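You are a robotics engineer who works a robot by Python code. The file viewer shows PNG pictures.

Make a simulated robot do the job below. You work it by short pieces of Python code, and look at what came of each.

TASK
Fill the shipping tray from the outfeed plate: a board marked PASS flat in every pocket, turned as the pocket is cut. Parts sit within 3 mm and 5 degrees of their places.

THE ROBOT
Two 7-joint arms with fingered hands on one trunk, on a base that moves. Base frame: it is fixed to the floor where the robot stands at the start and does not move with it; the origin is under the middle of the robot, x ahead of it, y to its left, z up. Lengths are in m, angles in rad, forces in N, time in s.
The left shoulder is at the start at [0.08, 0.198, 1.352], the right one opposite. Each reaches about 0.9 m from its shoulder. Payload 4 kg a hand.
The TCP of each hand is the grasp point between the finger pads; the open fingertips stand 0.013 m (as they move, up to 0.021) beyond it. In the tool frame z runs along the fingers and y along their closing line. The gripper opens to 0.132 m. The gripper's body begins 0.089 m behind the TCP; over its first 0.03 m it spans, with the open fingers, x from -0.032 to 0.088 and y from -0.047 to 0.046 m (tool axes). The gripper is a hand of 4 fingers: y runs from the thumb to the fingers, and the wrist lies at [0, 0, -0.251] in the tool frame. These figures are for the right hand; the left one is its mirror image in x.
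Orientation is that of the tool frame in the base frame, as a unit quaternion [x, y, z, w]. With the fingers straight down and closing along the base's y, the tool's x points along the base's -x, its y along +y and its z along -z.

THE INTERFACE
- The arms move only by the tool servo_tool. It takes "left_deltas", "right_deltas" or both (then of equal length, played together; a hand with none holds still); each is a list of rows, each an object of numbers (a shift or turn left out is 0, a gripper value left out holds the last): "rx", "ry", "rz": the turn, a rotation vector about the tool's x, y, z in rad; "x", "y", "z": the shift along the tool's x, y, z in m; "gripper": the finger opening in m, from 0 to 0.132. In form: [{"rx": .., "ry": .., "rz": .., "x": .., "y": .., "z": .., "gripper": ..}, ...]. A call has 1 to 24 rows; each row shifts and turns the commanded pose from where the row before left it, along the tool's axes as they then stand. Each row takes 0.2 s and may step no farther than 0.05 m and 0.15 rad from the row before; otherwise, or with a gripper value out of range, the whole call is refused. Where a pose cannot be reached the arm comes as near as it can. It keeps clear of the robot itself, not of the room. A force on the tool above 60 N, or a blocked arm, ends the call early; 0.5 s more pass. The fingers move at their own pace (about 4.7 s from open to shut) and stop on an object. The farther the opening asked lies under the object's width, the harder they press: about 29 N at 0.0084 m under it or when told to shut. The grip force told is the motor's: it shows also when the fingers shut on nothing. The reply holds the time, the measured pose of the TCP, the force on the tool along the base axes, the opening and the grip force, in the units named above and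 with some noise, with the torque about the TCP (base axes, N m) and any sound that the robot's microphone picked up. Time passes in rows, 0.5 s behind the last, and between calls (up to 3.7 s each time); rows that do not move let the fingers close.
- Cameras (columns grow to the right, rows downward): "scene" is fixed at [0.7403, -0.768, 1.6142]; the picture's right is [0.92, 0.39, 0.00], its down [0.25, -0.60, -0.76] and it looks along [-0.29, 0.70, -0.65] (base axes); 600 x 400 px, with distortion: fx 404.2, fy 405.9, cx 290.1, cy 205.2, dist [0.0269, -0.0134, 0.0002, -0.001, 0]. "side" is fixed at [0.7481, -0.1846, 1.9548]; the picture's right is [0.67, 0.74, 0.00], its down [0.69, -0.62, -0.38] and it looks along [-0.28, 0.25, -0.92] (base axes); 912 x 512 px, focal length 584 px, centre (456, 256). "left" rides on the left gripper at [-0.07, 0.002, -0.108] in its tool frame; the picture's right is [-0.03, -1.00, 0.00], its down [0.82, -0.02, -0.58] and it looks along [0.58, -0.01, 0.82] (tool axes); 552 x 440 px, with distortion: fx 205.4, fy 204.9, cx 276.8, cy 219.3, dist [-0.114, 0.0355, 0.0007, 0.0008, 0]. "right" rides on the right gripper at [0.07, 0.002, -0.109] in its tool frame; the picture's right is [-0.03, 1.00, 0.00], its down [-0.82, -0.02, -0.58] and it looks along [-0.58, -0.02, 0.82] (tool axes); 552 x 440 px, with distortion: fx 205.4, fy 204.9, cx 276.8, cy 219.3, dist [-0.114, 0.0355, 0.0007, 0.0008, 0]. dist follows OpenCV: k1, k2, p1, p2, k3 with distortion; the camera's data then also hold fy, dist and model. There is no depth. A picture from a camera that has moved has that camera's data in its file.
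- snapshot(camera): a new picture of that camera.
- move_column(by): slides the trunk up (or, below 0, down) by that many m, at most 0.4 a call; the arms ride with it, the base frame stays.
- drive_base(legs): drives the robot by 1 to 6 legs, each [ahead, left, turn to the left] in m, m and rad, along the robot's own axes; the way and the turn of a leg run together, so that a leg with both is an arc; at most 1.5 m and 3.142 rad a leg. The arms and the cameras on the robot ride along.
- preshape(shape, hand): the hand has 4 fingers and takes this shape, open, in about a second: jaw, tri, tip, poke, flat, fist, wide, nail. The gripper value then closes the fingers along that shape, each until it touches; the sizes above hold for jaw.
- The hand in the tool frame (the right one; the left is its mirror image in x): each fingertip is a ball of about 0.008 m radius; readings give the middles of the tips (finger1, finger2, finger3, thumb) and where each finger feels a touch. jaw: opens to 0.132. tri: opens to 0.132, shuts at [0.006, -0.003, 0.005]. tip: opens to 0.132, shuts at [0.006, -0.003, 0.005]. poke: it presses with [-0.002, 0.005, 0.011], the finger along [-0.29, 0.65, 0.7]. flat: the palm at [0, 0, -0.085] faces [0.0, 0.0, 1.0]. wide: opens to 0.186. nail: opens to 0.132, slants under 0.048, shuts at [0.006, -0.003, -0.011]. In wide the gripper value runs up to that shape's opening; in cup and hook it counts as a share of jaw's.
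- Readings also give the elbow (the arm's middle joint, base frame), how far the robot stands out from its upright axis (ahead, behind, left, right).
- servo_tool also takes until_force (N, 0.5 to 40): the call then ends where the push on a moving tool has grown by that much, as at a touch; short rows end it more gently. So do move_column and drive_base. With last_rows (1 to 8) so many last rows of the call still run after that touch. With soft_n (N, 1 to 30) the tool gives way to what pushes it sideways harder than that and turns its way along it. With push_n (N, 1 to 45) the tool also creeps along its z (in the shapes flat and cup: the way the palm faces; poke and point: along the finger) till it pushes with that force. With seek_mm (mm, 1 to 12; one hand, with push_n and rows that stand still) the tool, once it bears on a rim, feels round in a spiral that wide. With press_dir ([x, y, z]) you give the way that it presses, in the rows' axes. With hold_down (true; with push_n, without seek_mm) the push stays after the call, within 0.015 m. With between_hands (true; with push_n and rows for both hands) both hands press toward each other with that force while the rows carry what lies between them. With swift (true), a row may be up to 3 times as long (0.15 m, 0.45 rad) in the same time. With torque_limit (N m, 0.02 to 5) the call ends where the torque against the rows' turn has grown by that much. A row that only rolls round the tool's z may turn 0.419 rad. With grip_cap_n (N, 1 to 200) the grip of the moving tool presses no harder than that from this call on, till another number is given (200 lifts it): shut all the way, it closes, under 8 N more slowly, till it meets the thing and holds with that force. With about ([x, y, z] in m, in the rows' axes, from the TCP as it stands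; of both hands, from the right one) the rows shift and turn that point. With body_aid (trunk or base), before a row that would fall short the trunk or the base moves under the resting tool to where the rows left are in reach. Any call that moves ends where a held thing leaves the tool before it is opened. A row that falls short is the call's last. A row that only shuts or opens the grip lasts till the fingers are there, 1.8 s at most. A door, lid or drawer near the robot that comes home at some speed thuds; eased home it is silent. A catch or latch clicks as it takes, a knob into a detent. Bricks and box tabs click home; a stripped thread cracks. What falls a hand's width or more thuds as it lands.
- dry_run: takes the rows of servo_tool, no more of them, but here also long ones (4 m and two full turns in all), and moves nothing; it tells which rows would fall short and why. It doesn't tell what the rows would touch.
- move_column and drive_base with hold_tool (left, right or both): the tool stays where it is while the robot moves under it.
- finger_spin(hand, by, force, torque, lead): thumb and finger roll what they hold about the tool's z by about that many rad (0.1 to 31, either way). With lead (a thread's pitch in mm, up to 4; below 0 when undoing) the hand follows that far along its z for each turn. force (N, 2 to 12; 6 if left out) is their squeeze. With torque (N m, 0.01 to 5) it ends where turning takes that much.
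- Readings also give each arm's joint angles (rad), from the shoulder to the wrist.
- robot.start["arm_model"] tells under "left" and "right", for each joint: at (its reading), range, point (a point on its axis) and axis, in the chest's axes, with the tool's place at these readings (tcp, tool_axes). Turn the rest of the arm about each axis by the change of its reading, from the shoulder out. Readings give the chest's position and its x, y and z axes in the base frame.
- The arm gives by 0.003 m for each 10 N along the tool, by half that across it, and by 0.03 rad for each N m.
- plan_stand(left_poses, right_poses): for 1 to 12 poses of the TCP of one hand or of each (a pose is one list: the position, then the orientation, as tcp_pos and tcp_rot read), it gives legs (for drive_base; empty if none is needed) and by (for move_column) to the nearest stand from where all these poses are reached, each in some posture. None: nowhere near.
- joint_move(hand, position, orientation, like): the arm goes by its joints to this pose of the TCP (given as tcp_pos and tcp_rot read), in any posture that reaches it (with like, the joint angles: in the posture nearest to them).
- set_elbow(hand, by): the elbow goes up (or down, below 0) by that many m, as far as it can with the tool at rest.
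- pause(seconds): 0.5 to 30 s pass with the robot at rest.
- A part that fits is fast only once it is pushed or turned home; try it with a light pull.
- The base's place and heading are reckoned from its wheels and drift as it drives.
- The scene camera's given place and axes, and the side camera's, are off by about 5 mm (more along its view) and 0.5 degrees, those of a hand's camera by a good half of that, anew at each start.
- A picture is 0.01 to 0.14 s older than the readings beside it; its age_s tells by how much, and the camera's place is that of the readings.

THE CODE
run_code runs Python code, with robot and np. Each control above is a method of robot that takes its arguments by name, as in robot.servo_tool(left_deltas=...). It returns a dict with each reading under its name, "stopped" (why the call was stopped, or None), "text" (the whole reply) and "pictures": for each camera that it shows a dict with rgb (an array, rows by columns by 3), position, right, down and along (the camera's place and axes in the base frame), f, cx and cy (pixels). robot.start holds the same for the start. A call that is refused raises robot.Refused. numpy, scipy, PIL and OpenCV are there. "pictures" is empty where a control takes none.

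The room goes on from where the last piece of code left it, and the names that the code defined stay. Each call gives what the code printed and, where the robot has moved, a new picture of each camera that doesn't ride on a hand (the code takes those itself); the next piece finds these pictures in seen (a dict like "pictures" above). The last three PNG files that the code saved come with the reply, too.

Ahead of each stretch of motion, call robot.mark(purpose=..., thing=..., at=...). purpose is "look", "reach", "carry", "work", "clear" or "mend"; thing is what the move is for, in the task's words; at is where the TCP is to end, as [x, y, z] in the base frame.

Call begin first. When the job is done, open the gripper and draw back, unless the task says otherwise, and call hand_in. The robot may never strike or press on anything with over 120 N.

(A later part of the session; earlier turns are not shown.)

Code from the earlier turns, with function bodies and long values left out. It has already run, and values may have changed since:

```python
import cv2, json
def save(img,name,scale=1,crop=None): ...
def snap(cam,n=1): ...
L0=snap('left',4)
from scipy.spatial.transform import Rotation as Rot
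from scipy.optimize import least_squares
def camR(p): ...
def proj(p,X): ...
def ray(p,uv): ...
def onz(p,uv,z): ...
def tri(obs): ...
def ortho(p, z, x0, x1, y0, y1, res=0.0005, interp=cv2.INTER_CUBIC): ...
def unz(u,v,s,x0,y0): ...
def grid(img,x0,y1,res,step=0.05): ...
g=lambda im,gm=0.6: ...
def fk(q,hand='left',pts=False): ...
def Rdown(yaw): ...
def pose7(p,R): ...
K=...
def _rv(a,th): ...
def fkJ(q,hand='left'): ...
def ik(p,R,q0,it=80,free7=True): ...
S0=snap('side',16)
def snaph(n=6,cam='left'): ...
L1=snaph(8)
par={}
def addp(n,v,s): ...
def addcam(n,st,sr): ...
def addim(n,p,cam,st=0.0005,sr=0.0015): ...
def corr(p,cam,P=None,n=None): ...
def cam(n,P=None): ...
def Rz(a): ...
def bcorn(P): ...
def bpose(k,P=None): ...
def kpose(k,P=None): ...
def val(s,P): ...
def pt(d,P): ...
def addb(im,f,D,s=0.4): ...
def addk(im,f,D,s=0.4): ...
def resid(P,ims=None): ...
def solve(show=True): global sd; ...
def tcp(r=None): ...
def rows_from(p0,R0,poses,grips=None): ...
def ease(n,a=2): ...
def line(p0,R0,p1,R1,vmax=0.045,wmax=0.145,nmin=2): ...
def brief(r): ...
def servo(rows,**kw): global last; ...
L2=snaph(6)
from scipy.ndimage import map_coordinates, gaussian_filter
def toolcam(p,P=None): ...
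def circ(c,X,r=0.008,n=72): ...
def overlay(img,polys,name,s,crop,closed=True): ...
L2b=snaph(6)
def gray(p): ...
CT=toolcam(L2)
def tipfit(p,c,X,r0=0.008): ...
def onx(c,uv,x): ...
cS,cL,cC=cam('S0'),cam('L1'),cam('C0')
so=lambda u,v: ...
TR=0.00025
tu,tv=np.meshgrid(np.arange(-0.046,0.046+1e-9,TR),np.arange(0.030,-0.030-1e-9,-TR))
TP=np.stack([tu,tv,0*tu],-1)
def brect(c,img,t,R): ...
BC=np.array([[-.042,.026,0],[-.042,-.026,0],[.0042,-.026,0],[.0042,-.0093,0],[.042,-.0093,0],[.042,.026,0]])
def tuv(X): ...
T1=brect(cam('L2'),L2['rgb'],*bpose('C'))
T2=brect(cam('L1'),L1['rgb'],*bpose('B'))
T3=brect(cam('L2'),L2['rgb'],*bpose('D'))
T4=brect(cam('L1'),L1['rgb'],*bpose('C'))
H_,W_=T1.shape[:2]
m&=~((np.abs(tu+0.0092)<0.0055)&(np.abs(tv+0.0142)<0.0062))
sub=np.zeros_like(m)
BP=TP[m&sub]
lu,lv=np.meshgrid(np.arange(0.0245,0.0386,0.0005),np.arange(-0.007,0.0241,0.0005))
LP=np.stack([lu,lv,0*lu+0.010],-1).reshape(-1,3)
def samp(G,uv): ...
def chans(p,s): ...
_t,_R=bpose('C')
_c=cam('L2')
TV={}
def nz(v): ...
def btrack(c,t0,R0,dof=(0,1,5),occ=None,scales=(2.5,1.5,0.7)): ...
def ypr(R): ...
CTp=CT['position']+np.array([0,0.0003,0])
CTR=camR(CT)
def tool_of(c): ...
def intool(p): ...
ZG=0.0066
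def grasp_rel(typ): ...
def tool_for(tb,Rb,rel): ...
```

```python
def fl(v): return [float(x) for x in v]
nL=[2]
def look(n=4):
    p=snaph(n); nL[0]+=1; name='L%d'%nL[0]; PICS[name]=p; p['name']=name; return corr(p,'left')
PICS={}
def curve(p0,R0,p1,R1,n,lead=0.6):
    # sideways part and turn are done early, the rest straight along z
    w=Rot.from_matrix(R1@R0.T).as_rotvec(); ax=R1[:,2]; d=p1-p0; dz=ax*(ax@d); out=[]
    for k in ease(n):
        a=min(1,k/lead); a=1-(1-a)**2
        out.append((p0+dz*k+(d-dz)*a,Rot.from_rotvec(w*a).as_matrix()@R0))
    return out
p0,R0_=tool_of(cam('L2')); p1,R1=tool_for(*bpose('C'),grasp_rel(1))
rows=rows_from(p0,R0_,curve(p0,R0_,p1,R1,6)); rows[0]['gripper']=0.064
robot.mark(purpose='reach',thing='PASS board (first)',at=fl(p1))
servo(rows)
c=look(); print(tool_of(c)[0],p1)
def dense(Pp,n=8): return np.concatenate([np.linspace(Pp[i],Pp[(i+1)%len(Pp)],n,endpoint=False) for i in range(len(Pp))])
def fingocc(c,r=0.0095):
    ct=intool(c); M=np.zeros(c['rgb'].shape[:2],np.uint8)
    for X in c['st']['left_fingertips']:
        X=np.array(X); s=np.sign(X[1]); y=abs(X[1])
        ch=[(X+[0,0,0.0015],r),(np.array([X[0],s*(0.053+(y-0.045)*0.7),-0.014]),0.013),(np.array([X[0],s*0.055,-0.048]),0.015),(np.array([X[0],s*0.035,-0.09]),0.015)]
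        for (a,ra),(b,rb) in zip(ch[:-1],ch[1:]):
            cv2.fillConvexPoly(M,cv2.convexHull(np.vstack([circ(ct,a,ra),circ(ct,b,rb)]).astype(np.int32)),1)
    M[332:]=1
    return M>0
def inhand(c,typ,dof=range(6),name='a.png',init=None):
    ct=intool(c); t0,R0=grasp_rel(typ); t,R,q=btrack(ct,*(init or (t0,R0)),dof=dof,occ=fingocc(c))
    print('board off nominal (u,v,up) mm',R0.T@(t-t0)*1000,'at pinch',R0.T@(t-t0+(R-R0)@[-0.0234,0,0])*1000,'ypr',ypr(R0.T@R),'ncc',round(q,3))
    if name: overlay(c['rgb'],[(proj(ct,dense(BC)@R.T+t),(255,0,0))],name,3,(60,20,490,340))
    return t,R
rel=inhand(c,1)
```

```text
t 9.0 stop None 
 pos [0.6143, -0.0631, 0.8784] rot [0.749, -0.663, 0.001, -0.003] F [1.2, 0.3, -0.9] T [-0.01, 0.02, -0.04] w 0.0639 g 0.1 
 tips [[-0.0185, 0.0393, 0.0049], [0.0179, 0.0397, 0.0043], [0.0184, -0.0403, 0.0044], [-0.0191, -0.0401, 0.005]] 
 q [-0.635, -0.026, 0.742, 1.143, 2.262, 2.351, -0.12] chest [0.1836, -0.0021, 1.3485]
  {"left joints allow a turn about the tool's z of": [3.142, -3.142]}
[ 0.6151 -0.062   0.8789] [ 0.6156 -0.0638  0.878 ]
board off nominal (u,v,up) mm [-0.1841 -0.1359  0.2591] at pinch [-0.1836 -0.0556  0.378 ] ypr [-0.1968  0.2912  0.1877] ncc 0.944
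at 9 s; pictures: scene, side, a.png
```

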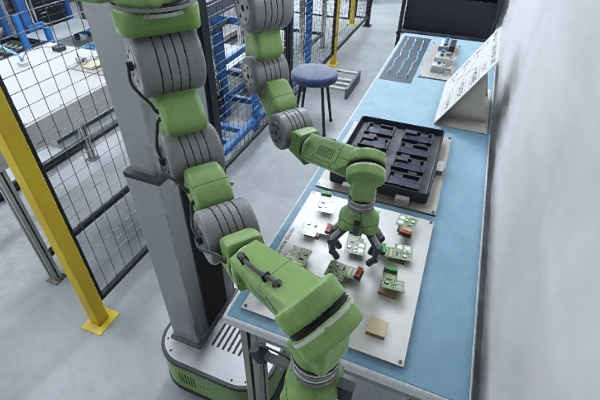

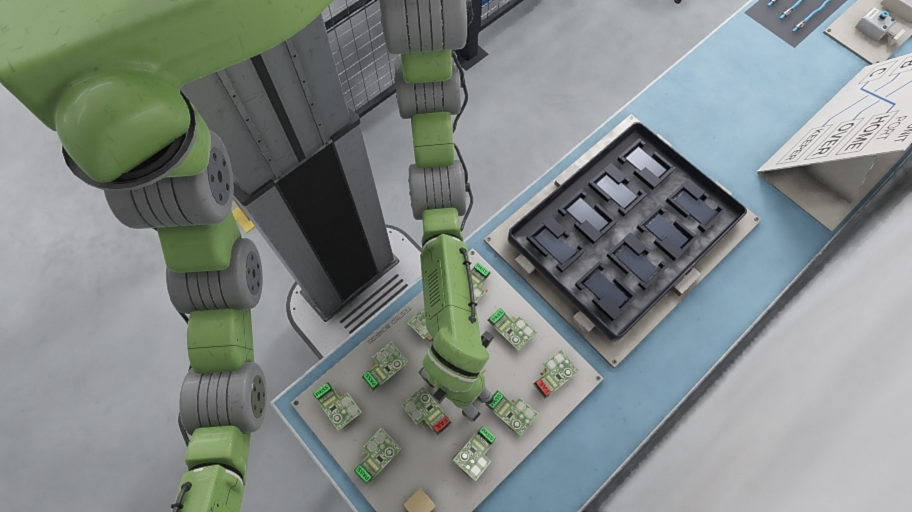

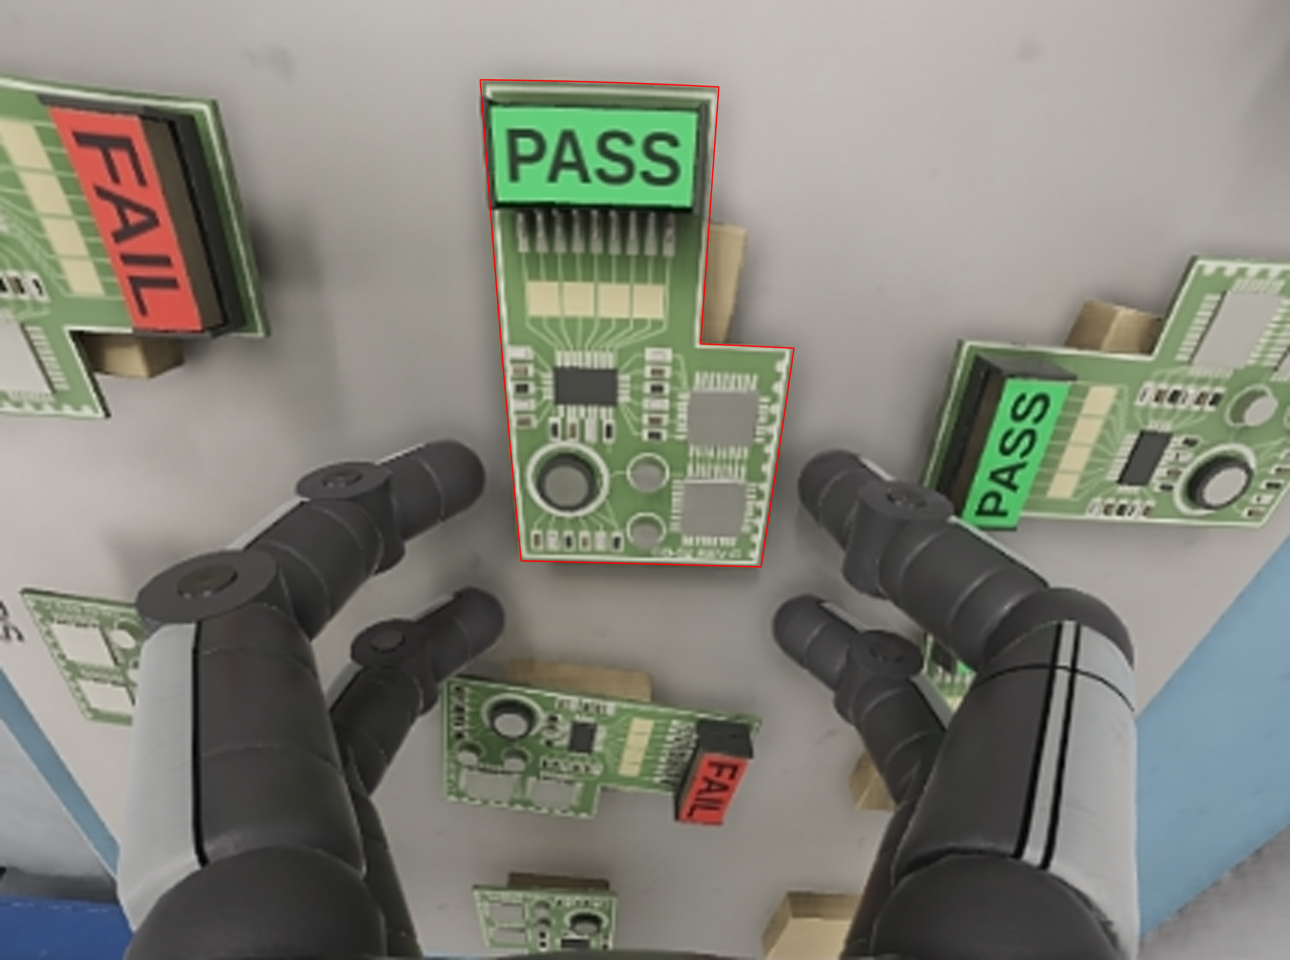

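```python
cC_open=c
r=servo([{'gripper':0.045}],grip_cap_n=14); print(r['text'])
c=look(); rel=inhand(c,1)
```

```text
t 10.5 stop stopped in row 1 (left hand): the held thing left the tool; the commanded pose is now the measured one 
 pos [0.6142, -0.0631, 0.8788] rot [0.748, -0.663, 0.003, -0.002] F [0.2, -0.4, -0.7] T [0.01, -0.02, 0.0] w 0.0415 g 0.0 
 tips [[-0.0177, 0.0277, 0.0051], [0.0176, 0.0286, 0.0051], [0.018, -0.0276, 0.0049], [-0.0188, -0.0298, 0.0065]] 
 q [-0.635, -0.028, 0.742, 1.145, 2.264, 2.351, -0.12] chest [0.1836, -0.002, 1.3485]
  {'left_mean force': [-0.12, -0.01, -0.15], 'right_mean force': [0.08, 0.27, 0.04], "left joints allow a turn about the tool's z of": [3.142, -3.316], 'stopped in row 1 (left hand)': 'the held thing left the tool; the commanded pose is now the measured one'}
time_s: 10.5
left_tcp_pos: [0.6142, -0.0631, 0.8788]
left_tcp_rot: [0.748, -0.663, 0.003, -0.002]
left_wrist_force: [0.2, -0.4, -0.7]
left_mean force: [-0.12, -0.01, -0.15]
left_ft_torque: [0.01, -0.02, 0.0]
left_width: 0.0415
left_grip_force: 0.0
left_shape: tip
left_fingertips: [[-0.0177, 0.0277, 0.0051], [0.0176, 0.0286, 0.0051], [0.018, -0.0276, 0.0049], [-0.0188, -0.0298, 0.0065]]
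left_joint angles: [-0.635, -0.028, 0.742, 1.145, 2.264, 2.351, -0.12]
left_elbow: [0.3691, 0.1198, 1.0771]
right_tcp_pos: [0.664, -0.5146, 0.9864]
right_tcp_rot: [0.0, 1.0, 0.001, 0.0]
right_wrist_force: [-0.6, -0.7, -1.2]
right_mean force: [0.08, 0.27, 0.04]
right_ft_torque: [0.03, -0.02, -0.01]
right_width: 0.1321
right_grip_force: 0.0
right_shape: jaw
right_fingertips: [[0.0174, 0.0735, 0.0049], [-0.0179, 0.0744, 0.0051], [-0.0174, -0.0739, 0.0048], [0.0182, -0.074, 0.0049]]
right_joint angles: [0.667, 0.396, 0.571, 1.091, 1.857, 2.85, -0.38]
right_elbow: [0.4349, -0.3384, 1.1272]
left joints allow a turn about the tool's z of: [3.142, -3.316]
trunk travel left (down, up): [-0.758, 0.082]
robot x, y, heading: [0.1779, 0.0031, -0.001]
stands out: [0.541, 0.275, 0.29, 0.597]
chest position: [0.1836, -0.002, 1.3485]
chest axes: [[1.0, -0.0006, -0.0022], [0.0006, 1.0, 0.0016], [0.0022, -0.0016, 1.0]]
stopped in row 1 (left hand): the held thing left the tool; the commanded pose is now the measured one
board off nominal (u,v,up) mm [-12.0325  -1.5331 -23.4814] at pinch [-10.5459  -0.4834 -31.6215] ypr [ -2.7424 -20.3568 -41.9408] ncc 0.218
at 11 s; pictures: scene, side, a.png
```

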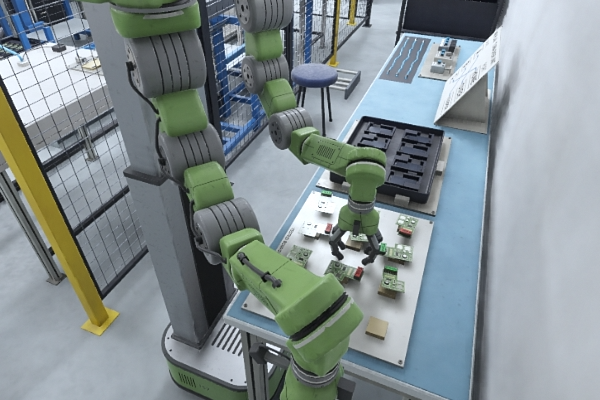

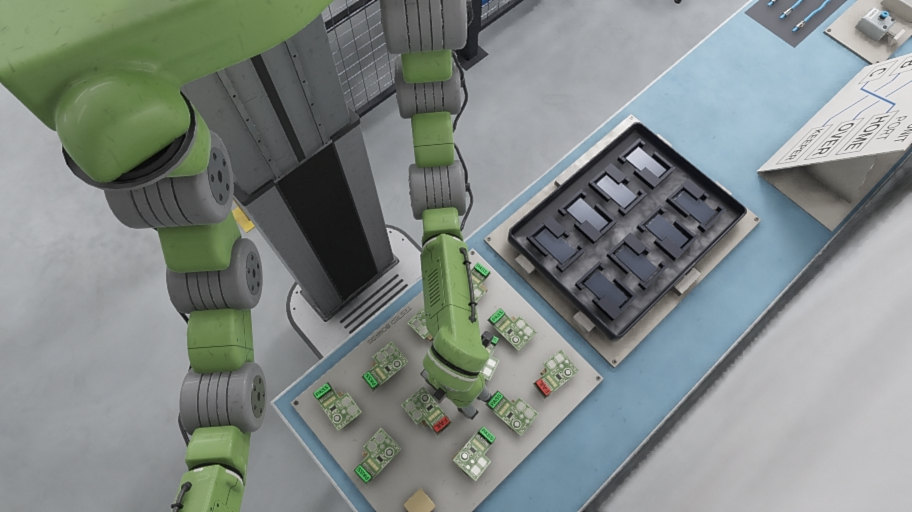

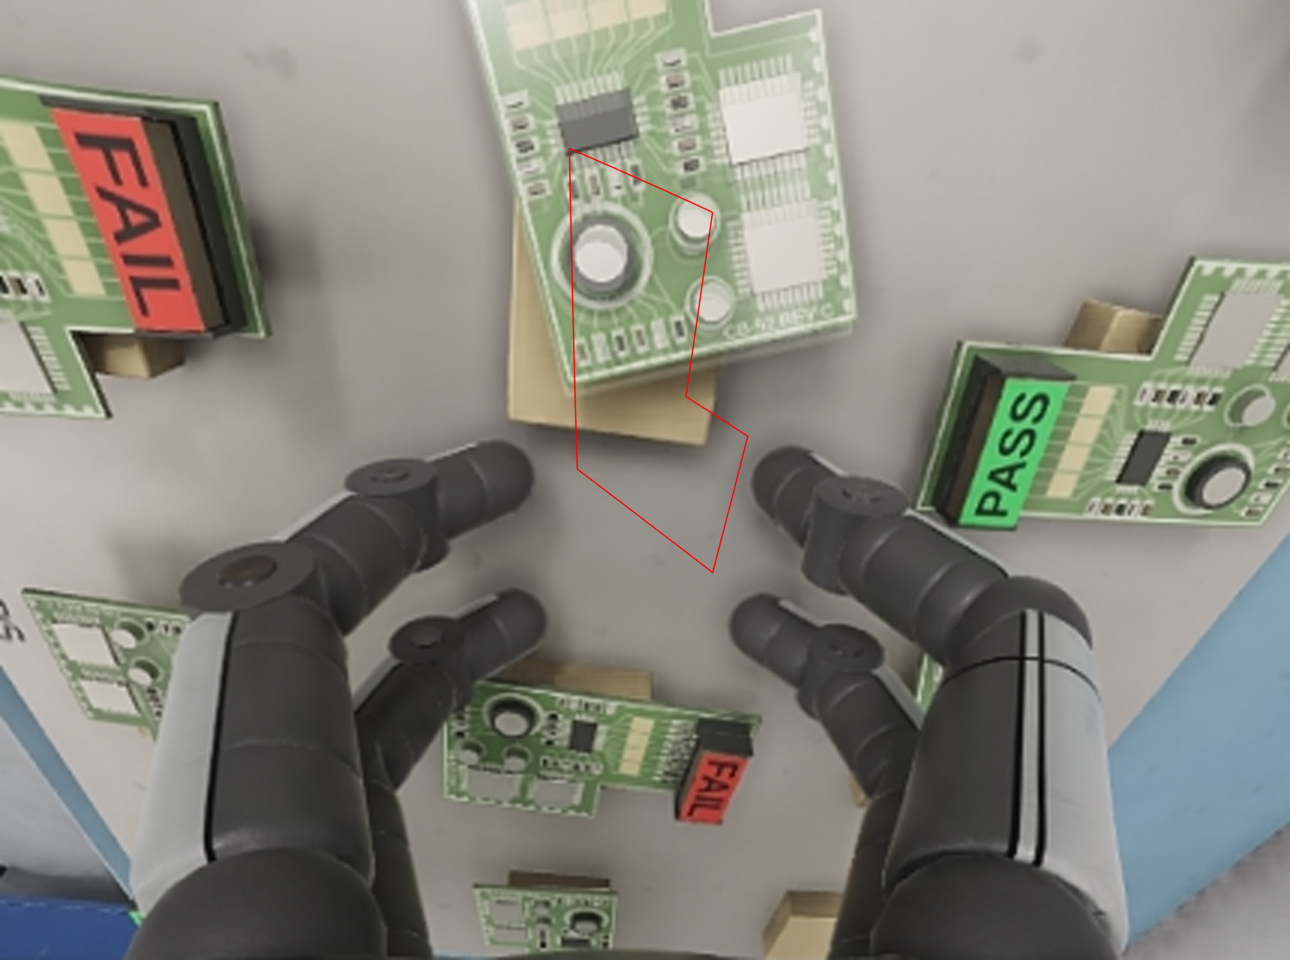

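```python
c=look(6); S=snap('side',4); Cc=snap('scene',4)
save(c['rgb'],'a.png',3,(60,0,490,340))
save(np.hstack([cv2.resize(S['rgb'][300:440,400:560],None,fx=5,fy=5,interpolation=cv2.INTER_CUBIC),cv2.resize(Cc['rgb'][200:270,320:400],None,fx=10,fy=10,interpolation=cv2.INTER_CUBIC)]),'b.png')
overlay(g(c['rgb']),[(circ(intool(c),np.array(X)),(255,0,0)) for X in c['st']['left_fingertips']],'c.png',5,(95,150,450,290))
for X in c['st']['left_fingertips']: print(X,tipfit(c,intool(c),X))
for X in cC_open['st']['left_fingertips']: print(X,tipfit(cC_open,intool(c),X))
```

```text
[-0.0177, 0.0277, 0.0051] (array([223.9209, 179.6873]), array([-2.7752, -2.0711,  7.4969]), array([-3.5246, -1.3782]), 19, np.float64(0.0679114066385986))
[0.0176, 0.0286, 0.0051] (array([229.8304, 227.3189]), array([-0.8872, -1.2021,  7.4196]), array([-1.6916, -0.5273]), 23, np.float64(0.07927220104367746))
[0.018, -0.0276, 0.0049] (array([314.41 , 228.898]), array([ 1.211 , -1.9434,  7.5007]), array([ 1.9224, -1.4148]), 24, np.float64(0.1380921950576412))
[-0.0188, -0.0298, 0.0065] (array([323.4856, 181.5007]), array([-0.8579, -0.1302,  7.4573]), array([-0.055 ,  0.5931]), 23, np.float64(0.06143634844413645))
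[-0.0185, 0.0393, 0.0049] (array([207.3743, 179.3855]), array([ 0.7843, -1.0973,  7.2339]), array([-0.6055, -0.3192]), 23, np.float64(0.09351717926188031))
[0.0179, 0.0397, 0.0043] (array([216.0411, 226.8837]), array([ 1.5201, -2.4104,  7.349 ]), array([ 0.5651, -1.6168]), 23, np.float64(0.118237502399271))
[0.0184, -0.0403, 0.0044] (array([328.519 , 229.1218]), array([-2.7825, -2.9094,  7.46  ]), array([-1.9512, -2.4468]), 23, np.float64(0.1290383866984675))
[-0.0191, -0.0401, 0.005] (array([338.8784, 182.8002]), array([-3.2188, -0.3998,  7.2753]), array([-2.1163,  0.6402]), 23, np.float64(0.09528664142589308))
at 11 s; pictures: a.png, b.png, c.png
```

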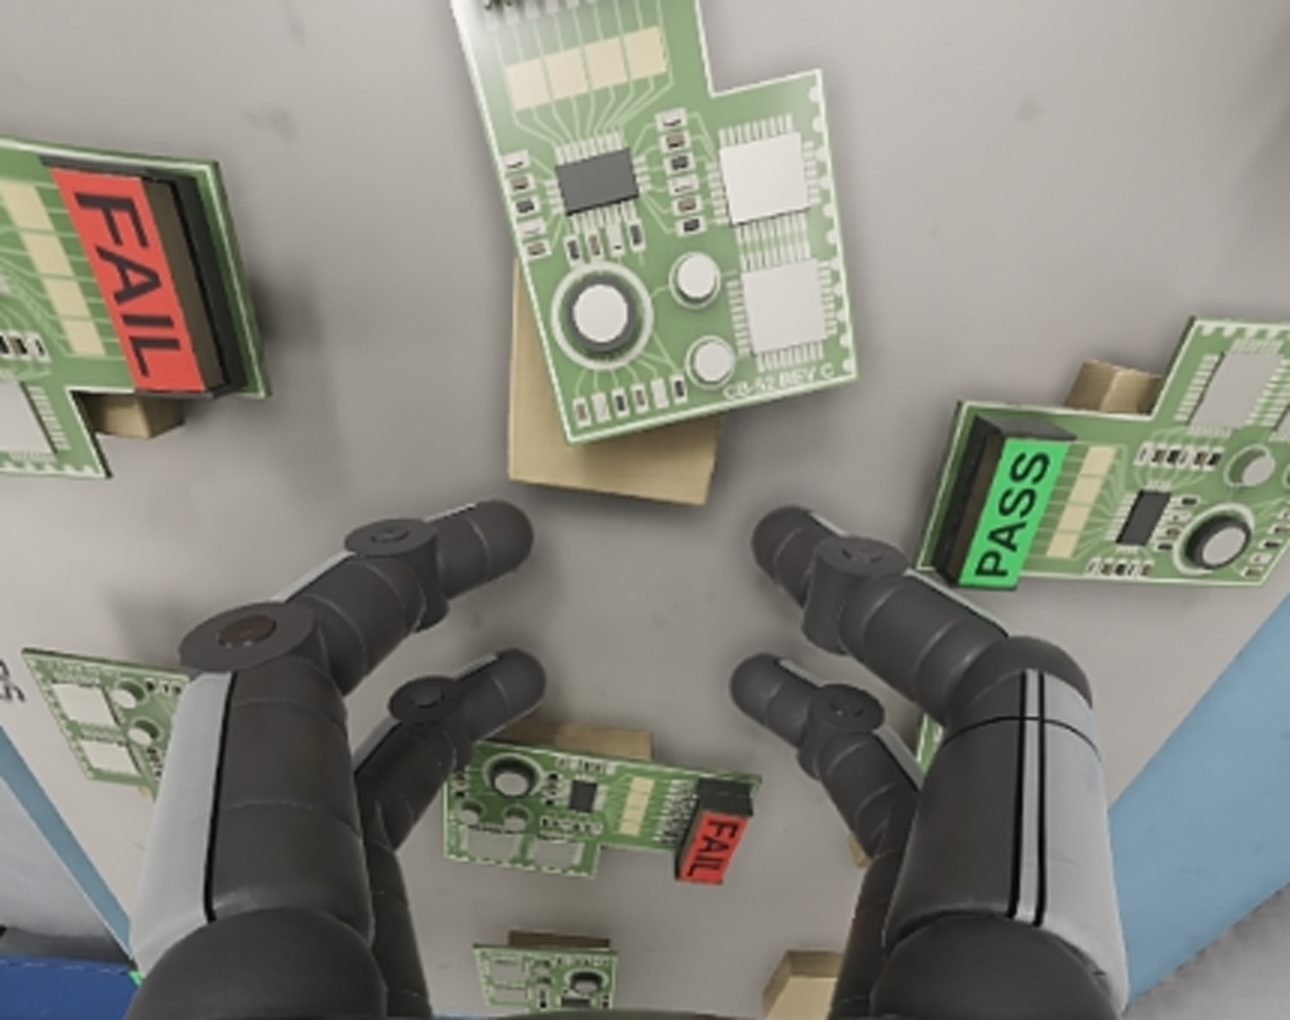

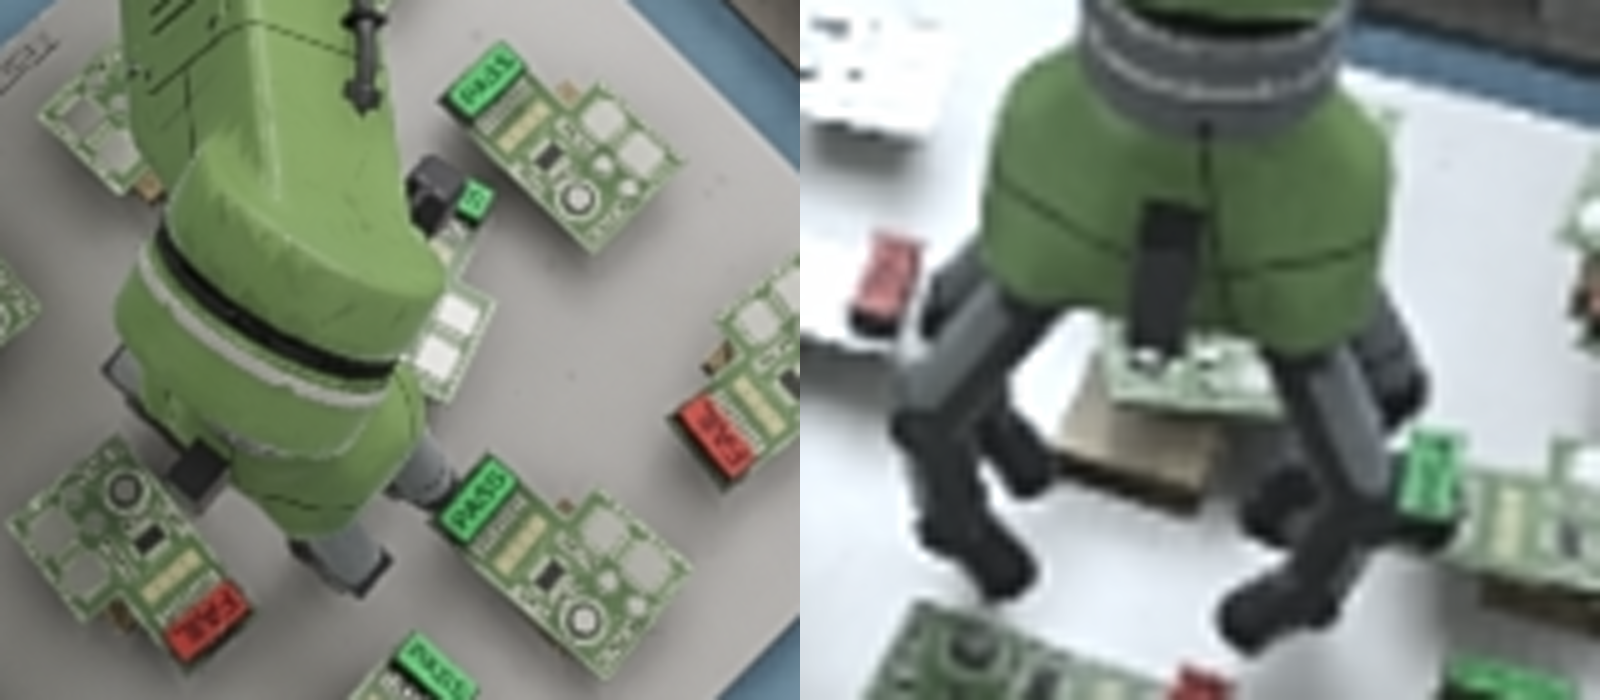

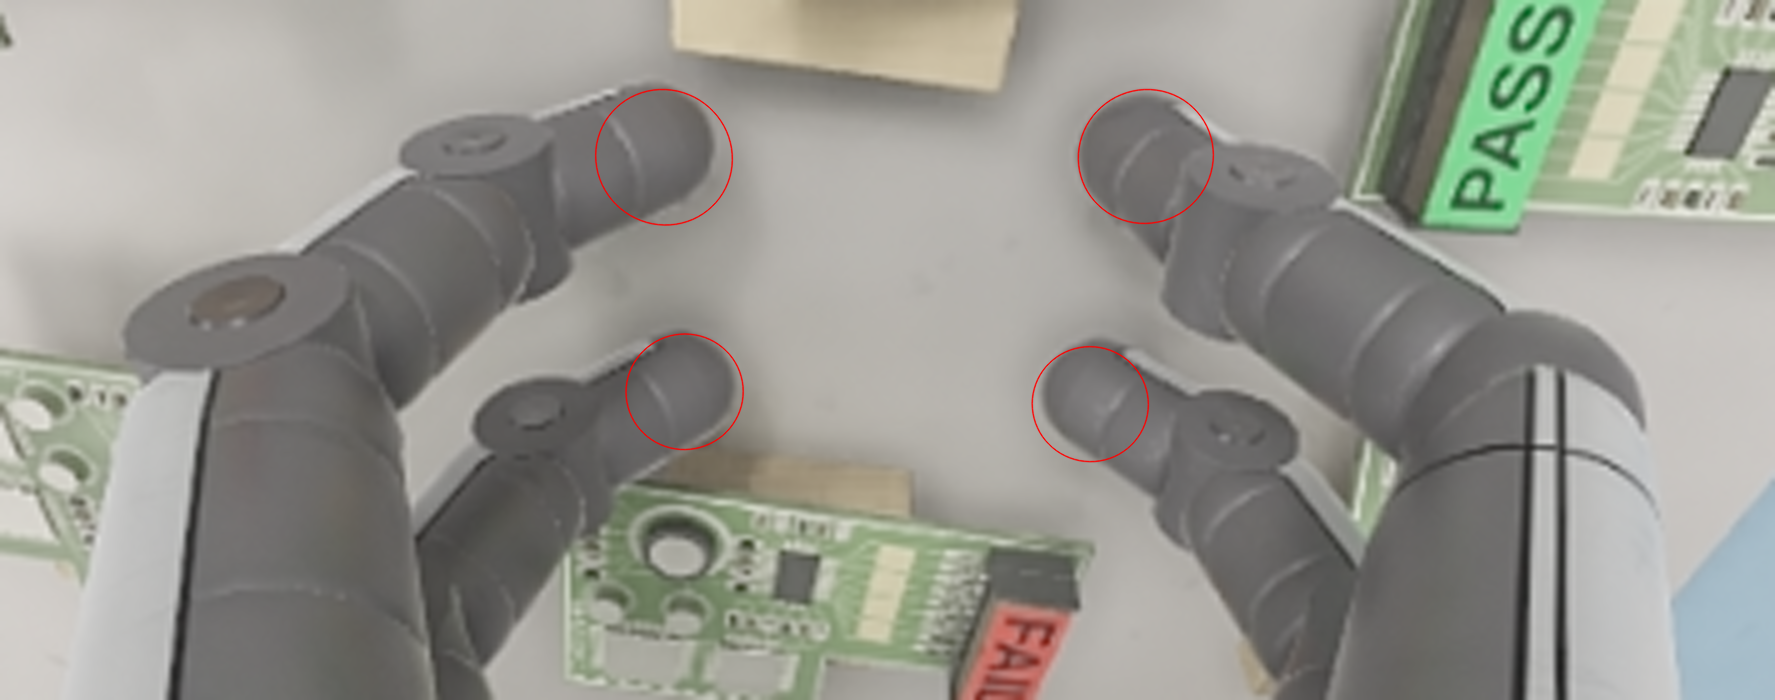

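```python
obs=[]
for p,w in((L0,0.132),(L2,0.074),(cC_open,0.064),(c,0.045)):
    for sx,sy in((-1,1),(1,1),(1,-1),(-1,-1)):
        X=np.array([0.018*sx,sy*(w/2+0.008),0.005]); f_=tipfit(p,intool(c),X+[0,0,0.002]); obs.append((X,f_[0]))
def mk(x):
    q=intool(c); q['position']=CTp+x[:3]/1000; q['right'],q['down'],q['along']=Rot.from_rotvec(x[3:]/1000).as_matrix()@CTR; return q
r=least_squares(lambda x:np.r_[((proj(mk(x),[o[0] for o in obs])-[o[1] for o in obs])/0.5).ravel(),x[3:]/2.5],np.zeros(6)); print(r.x,CTp,np.round(r.fun*0.5,1))
q=mk(r.x); CTp=q['position']; CTR=camR(q); print(CTp)
ZG=0.0050
inhand(cC_open,1,name=None)
# pose of the leaning board
ct=intool(c); uv=[unz(*p,3,60,0) for p in((569,445),(859,381),(822,67),(713,93))]
t0,R0_=grasp_rel(1)
r=least_squares(lambda x:(proj(ct,BC[:4]@(R0_@Rot.from_rotvec(x[3:]).as_matrix()).T+t0+x[:3])-uv).ravel(),[-0.028,0,0,0,0.28,0.2]); print(r.x,r.fun)
relC=inhand(c,1,init=(t0+r.x[:3],R0_@Rot.from_rotvec(r.x[3:]).as_matrix()))
pt_,Rt_=tool_of(c); tb=pt_+Rt_@relC[0]; Rb=Rt_@relC[1]; print(tb,ypr(Rb)); print(BC@Rb.T+tb)
po,Ro=tool_of(cC_open); ro=inhand(cC_open,1,name=None); zb_=(po+Ro@ro[0])[2]; print('zb',zb_)
print('pad',onz(c,[unz(508,478,3,60,0),unz(708,505,3,60,0)],zb_-0.0016),onz(cC_open,[unz(746,228,3,60,20)],zb_-0.0016))
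p1,R1=tool_for(tb,Rb,grasp_rel(1)); print(p1,np.array([[-.018,.034,.005],[-.018,-.034,.005],[.018,.034,.005],[.018,-.034,.005]])@R1.T+p1)
```

```text
[-0.5696 -0.1867 -3.1043 -1.355  -0.2373 -1.6781] [-0.07    0.0001 -0.1067] [ 0.1  0.2 -0.1 -0.4  0.1 -0.2 -0.   0.5 -0.2  0.4 -0.7 -0.4  0.6 -0.2 -0.4  0.5  0.5  0.2 -0.1 -0.5  0.2 -0.4 -0.2  0.1 -0.5  0.2 -0.6 -0.6  1.3 -0.4  0.
  0.6 -0.3 -0.  -0.3]
[-0.0706 -0.0001 -0.1098]
board off nominal (u,v,up) mm [ 0.5426 -0.4145  1.7238] at pinch [ 0.543  -0.3053  1.8101] ypr [-0.2674  0.2111  0.1236] ncc 0.944
[-0.0437 -0.0013  0.0044  0.023   0.1994  0.2501] [-0.2465  0.2355 -0.1674 -0.3846  0.098  -0.1977  0.2694  0.3418]
board off nominal (u,v,up) mm [43.9227 -1.5368 -2.7926] at pinch [45.1537 -7.375   1.8992] ypr [14.7539 11.5665  5.0823] ncc 0.773
[0.6062 0.0222 0.8683] [111.5503  11.7495   4.7782]
[[ 0.5971 -0.0252  0.879 ]
 [ 0.6456 -0.007   0.8748]
 [ 0.629   0.0351  0.8653]
 [ 0.6134  0.0293  0.8667]
 [ 0.5998  0.0637  0.859 ]
 [ 0.5669  0.0513  0.8619]]
board off nominal (u,v,up) mm [ 0.5426 -0.4145  1.7238] at pinch [ 0.543  -0.3053  1.8101] ypr [-0.2674  0.2111  0.1236] ncc 0.944
zb 0.8725718079432245
pad [[ 0.5854 -0.035   0.871 ]
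 [ 0.6244 -0.035   0.871 ]] [[0.6233 0.0035 0.871 ]]
[ 0.6211 -0.0144  0.8816] [[ 0.5829 -0.011   0.8759]
 [ 0.6464  0.0128  0.8703]
 [ 0.5959 -0.0438  0.8832]
 [ 0.6593 -0.02    0.8776]]
at 11 s; pictures: a.png
```

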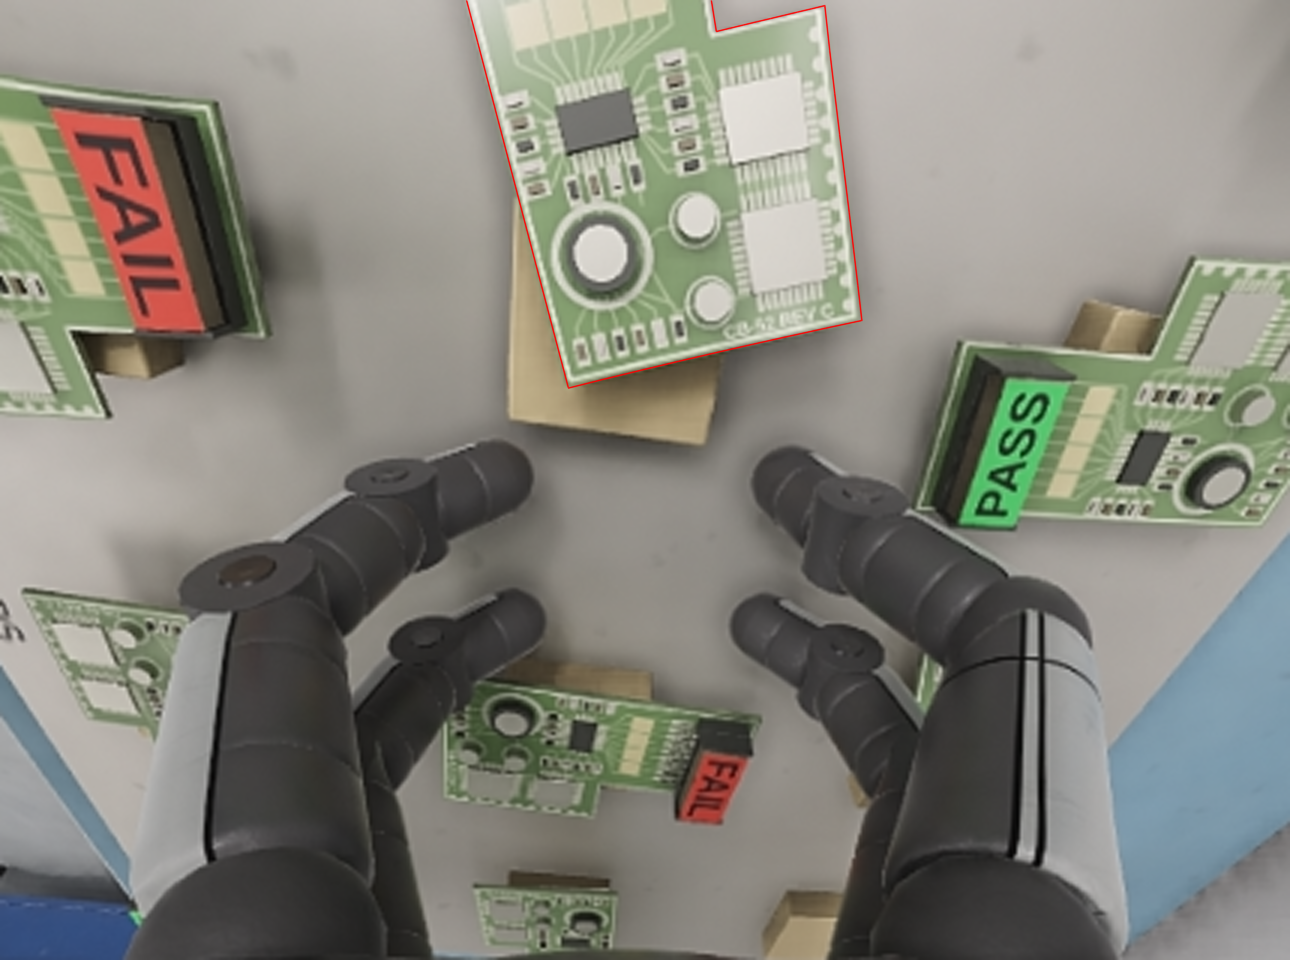

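```python
def yaw_of(R): return np.arctan2(-R[1,0],-R[0,0])
def sm(x): x=np.clip(x,0,1); return x*x*(3-2*x)
def travel(p0,R0,p1,R1,up=0.03,ztop=None,dyaw=None,v0=0.008,vmax=0.047,wmax=0.147,updir=None):
    """rise straight by `up`, then arc over to p1 (a hover pose), turning on the way"""
    ztop=ztop or max(p1[2],p0[2]+up+0.02); ud=np.array([0,0,1.]) if updir is None else updir/updir[2]
    y0=yaw_of(R0); dy=(yaw_of(R1)-y0+np.pi)%(2*np.pi)-np.pi
    if dyaw is not None: dy+=2*np.pi*np.round((dyaw-dy)/(2*np.pi))
    e0=Rot.from_matrix(Rdown(y0).T@R0).as_rotvec(); e1=Rot.from_matrix(Rdown(y0+dy).T@R1).as_rotvec()
    pa=p0+ud*up; pts=[p0+ud*up*k for k in np.linspace(0,1,60,endpoint=False)]; A=[0]*60
    for s in np.linspace(0,1,600):
        h=sm(s) if s<0.5 else 0.5+(s-0.5)*1.5; h/=1.25
        z=pa[2]+(ztop-pa[2])*(1-(1-min(1,s/0.35))**2)+(p1[2]-ztop)*(max(0,s-0.6)/0.4)**2
        pts.append(np.r_[pa[:2]+(p1-pa)[:2]*h,z]); A.append(h)
    pts=np.array(pts); A=np.array(A); ds=np.linalg.norm(np.diff(pts,axis=0),axis=1); S_=np.cumsum(ds)
    ang=np.hypot(dy,np.linalg.norm(e1-e0))+abs(dy)*0.02*(np.linalg.norm(e0)+np.linalg.norm(e1)>0.1)
    v=np.minimum(vmax,v0+0.45*S_); cost=np.maximum(ds/v,np.diff(A)*ang/wmax)
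    rem=np.cumsum(cost[::-1])[::-1]; cost=cost/np.minimum(1,0.3+0.5*rem)
    T=np.r_[0,np.cumsum(cost)]; n=int(np.ceil(T[-1])); out=[]
    for tt in np.linspace(0,T[-1],n+1)[1:]:
        a=np.interp(tt,T,A); out.append((np.array([np.interp(tt,T,pts[:,i]) for i in range(3)]),Rdown(y0+dy*a)@Rot.from_rotvec(e0+(e1-e0)*a).as_matrix()))
    return out
def run(rows,**kw):
    for i in range(0,len(rows),24):
        r=servo(rows[i:i+24],**kw)
        if r['stopped']: break
    return r
def check(rows):
    if len(rows)>24:   # merge pairs for the dry run
        p,R=np.zeros(3),np.eye(3); ps=[]
        for r in rows:
            p=p+R@[r['x'],r['y'],r['z']]; R=R@Rot.from_rotvec([r['rx'],r['ry'],r['rz']]).as_matrix(); ps.append((p,R))
        rows=rows_from(np.zeros(3),np.eye(3),ps[::-1][::2][::-1])
    t=robot.dry_run(left_deltas=rows)['text']; ok=t.startswith('every row is in reach')
    if not ok: print(t)
    return ok
p0,R0_=tool_of(c); p1,R1=tool_for(*bpose('A'),grasp_rel(1)); p1=p1+[0,0,0.035]
ps=travel(p0,R0_,p1,R1,up=0.03,ztop=0.93); rows=rows_from(p0,R0_,ps); rows[2]['gripper']=0.064
print(np.array([p for p,_ in ps]))
if check(rows):
    robot.mark(purpose='reach',thing='PASS board near the tray',at=fl(p1)); run(rows)
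    c=look()
    t,R,q=btrack(c,*bpose('A'),dof=(0,1,2,5),occ=fingocc(c)); print((t-bpose('A')[0])*1000,ypr(R),q)
    overlay(c['rgb'],[(proj(c,dense(BC)@R.T+t),(255,0,0))],'a.png',3,(0,0,552,340))
```

```text
[[ 0.6148 -0.0627  0.8859]
 [ 0.6148 -0.0627  0.9007]
 [ 0.6098 -0.0577  0.9213]
 [ 0.5865 -0.0344  0.93  ]
 [ 0.5549 -0.0028  0.93  ]
 [ 0.5252  0.0269  0.9258]
 [ 0.5063  0.0458  0.918 ]
 [ 0.4949  0.0571  0.9114]]
t 12.7 stop None 
 pos [0.4945, 0.0571, 0.9102] rot [0.746, -0.666, 0.002, 0.001] F [-0.2, 0.6, -1.1] T [-0.02, 0.0, 0.0] w 0.063 g 0.0 
 tips [[-0.0185, 0.0392, 0.0053], [0.018, 0.0396, 0.0054], [0.0172, -0.0408, 0.0047], [-0.0182, -0.0406, 0.0058]] 
 q [-0.536, -0.766, 1.101, 1.613, 2.138, 2.527, -0.358] chest [0.1822, -0.0013, 1.351]
  {"left joints allow a turn about the tool's z of": [2.793, -3.665]}
[0.5657 2.3134 0.1774] [96.8247  0.      0.    ] 0.96523416
at 13 s; pictures: scene, side, a.png
```

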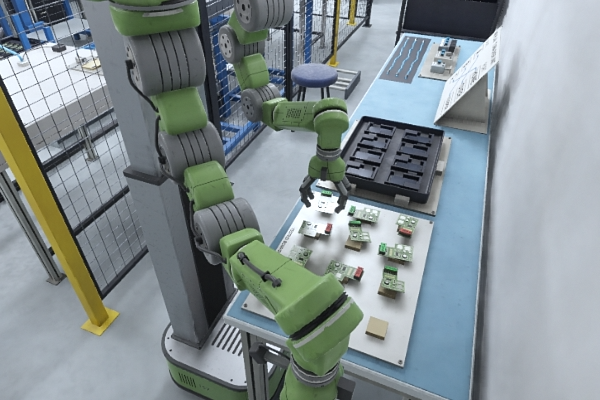

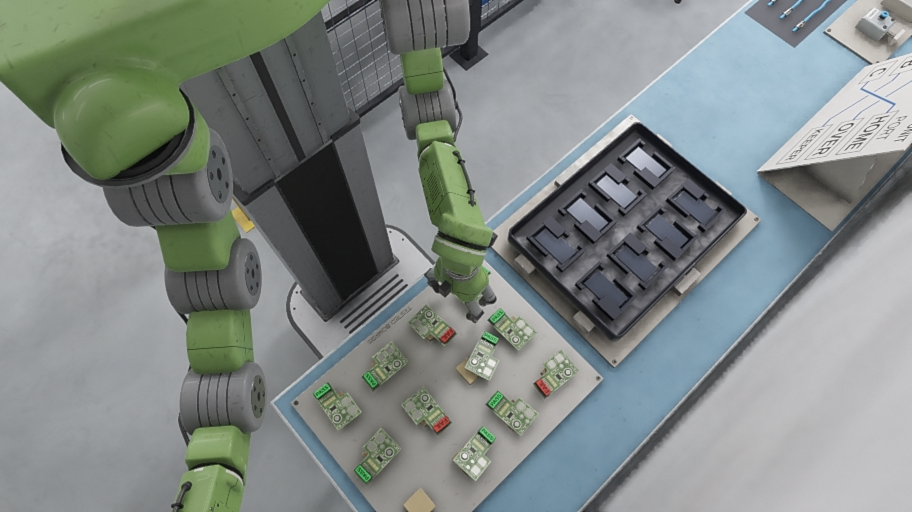

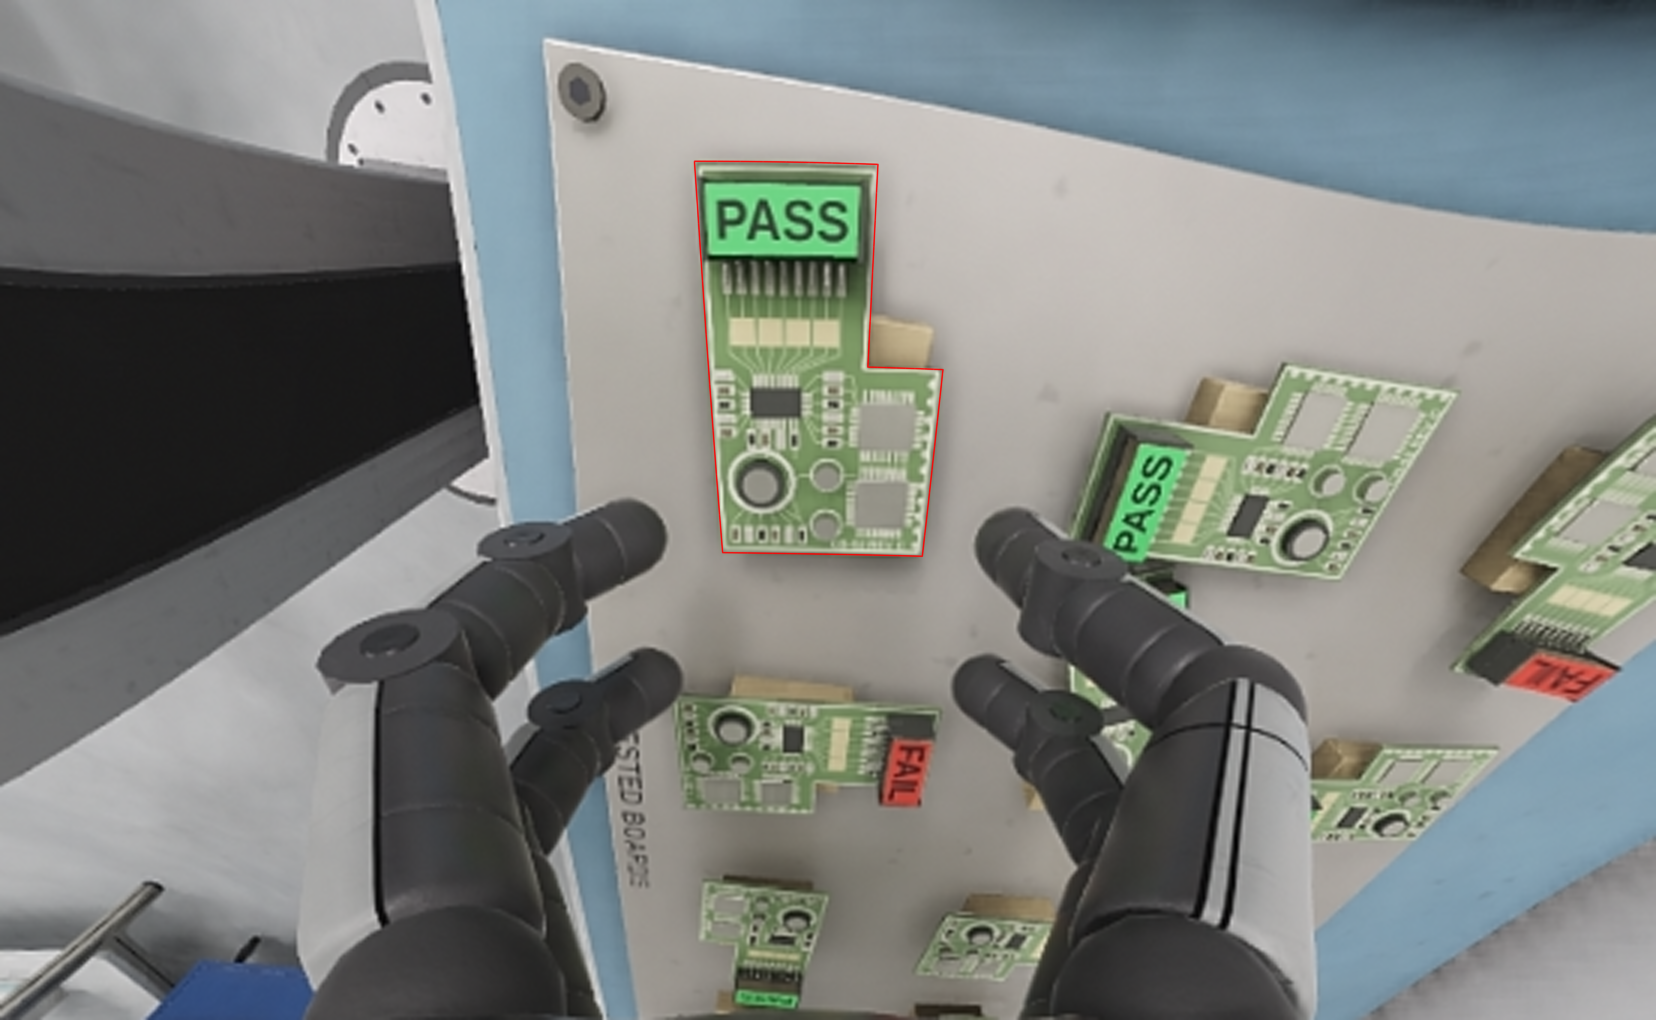

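```python
def descend(c,t,R,typ,n=5,grip=None,off=(0,0,0)):
    p0,R0=tool_of(c); p1,R1=tool_for(t,R,grasp_rel(typ)); p1=p1+R@np.array(off)
    rows=rows_from(p0,R0,curve(p0,R0,p1,R1,n))
    if grip: rows[2]['gripper']=grip
    return rows,p1
rows,p1=descend(c,t,R,1,grip=0.060)
robot.mark(purpose='reach',thing='PASS board near the tray',at=fl(p1)); servo(rows)
c=look(); rel=inhand(c,1); cA_open=c
def tipsvis(c,w):
    out=[]
    for sx,sy in((-1,1),(1,1),(1,-1),(-1,-1)):
        X=np.array([0.018*sx,sy*(w/2+0.008),0.005]); f_=tipfit(c,intool(c),X)
        out.append(onz(intool(c),f_[0],0.005)[0]*1000 if f_ else [np.nan]*3)
    print('tips seen',np.round(out,1).tolist())
tipsvis(c,0.06)
```

```text
t 13.9 stop None 
 pos [0.4944, 0.0569, 0.8802] rot [0.748, -0.663, -0.003, -0.001] F [-0.1, 0.1, -0.6] T [0.0, 0.0, -0.01] w 0.0601 g 0.1 
 tips [[-0.0183, 0.0374, 0.005], [0.0185, 0.0386, 0.0049], [0.0185, -0.0384, 0.0056], [-0.018, -0.0375, 0.0058]] 
 q [-0.541, -0.705, 0.981, 1.611, 2.206, 2.429, -0.271] chest [0.1824, -0.0015, 1.351]
  {"left joints allow a turn about the tool's z of": [2.967, -3.491]}
board off nominal (u,v,up) mm [ 0.965  -0.0269 -1.5797] at pinch [ 0.9672  0.0135 -1.2621] ypr [-0.099   0.7775 -0.3628] ncc 0.946
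tips seen [[-18.3, 38.1, 5.0], [18.4, 38.0, 5.0], [18.2, -37.9, 5.0], [-18.4, -38.2, 5.0]]
at 14 s; pictures: scene, side, a.png
```

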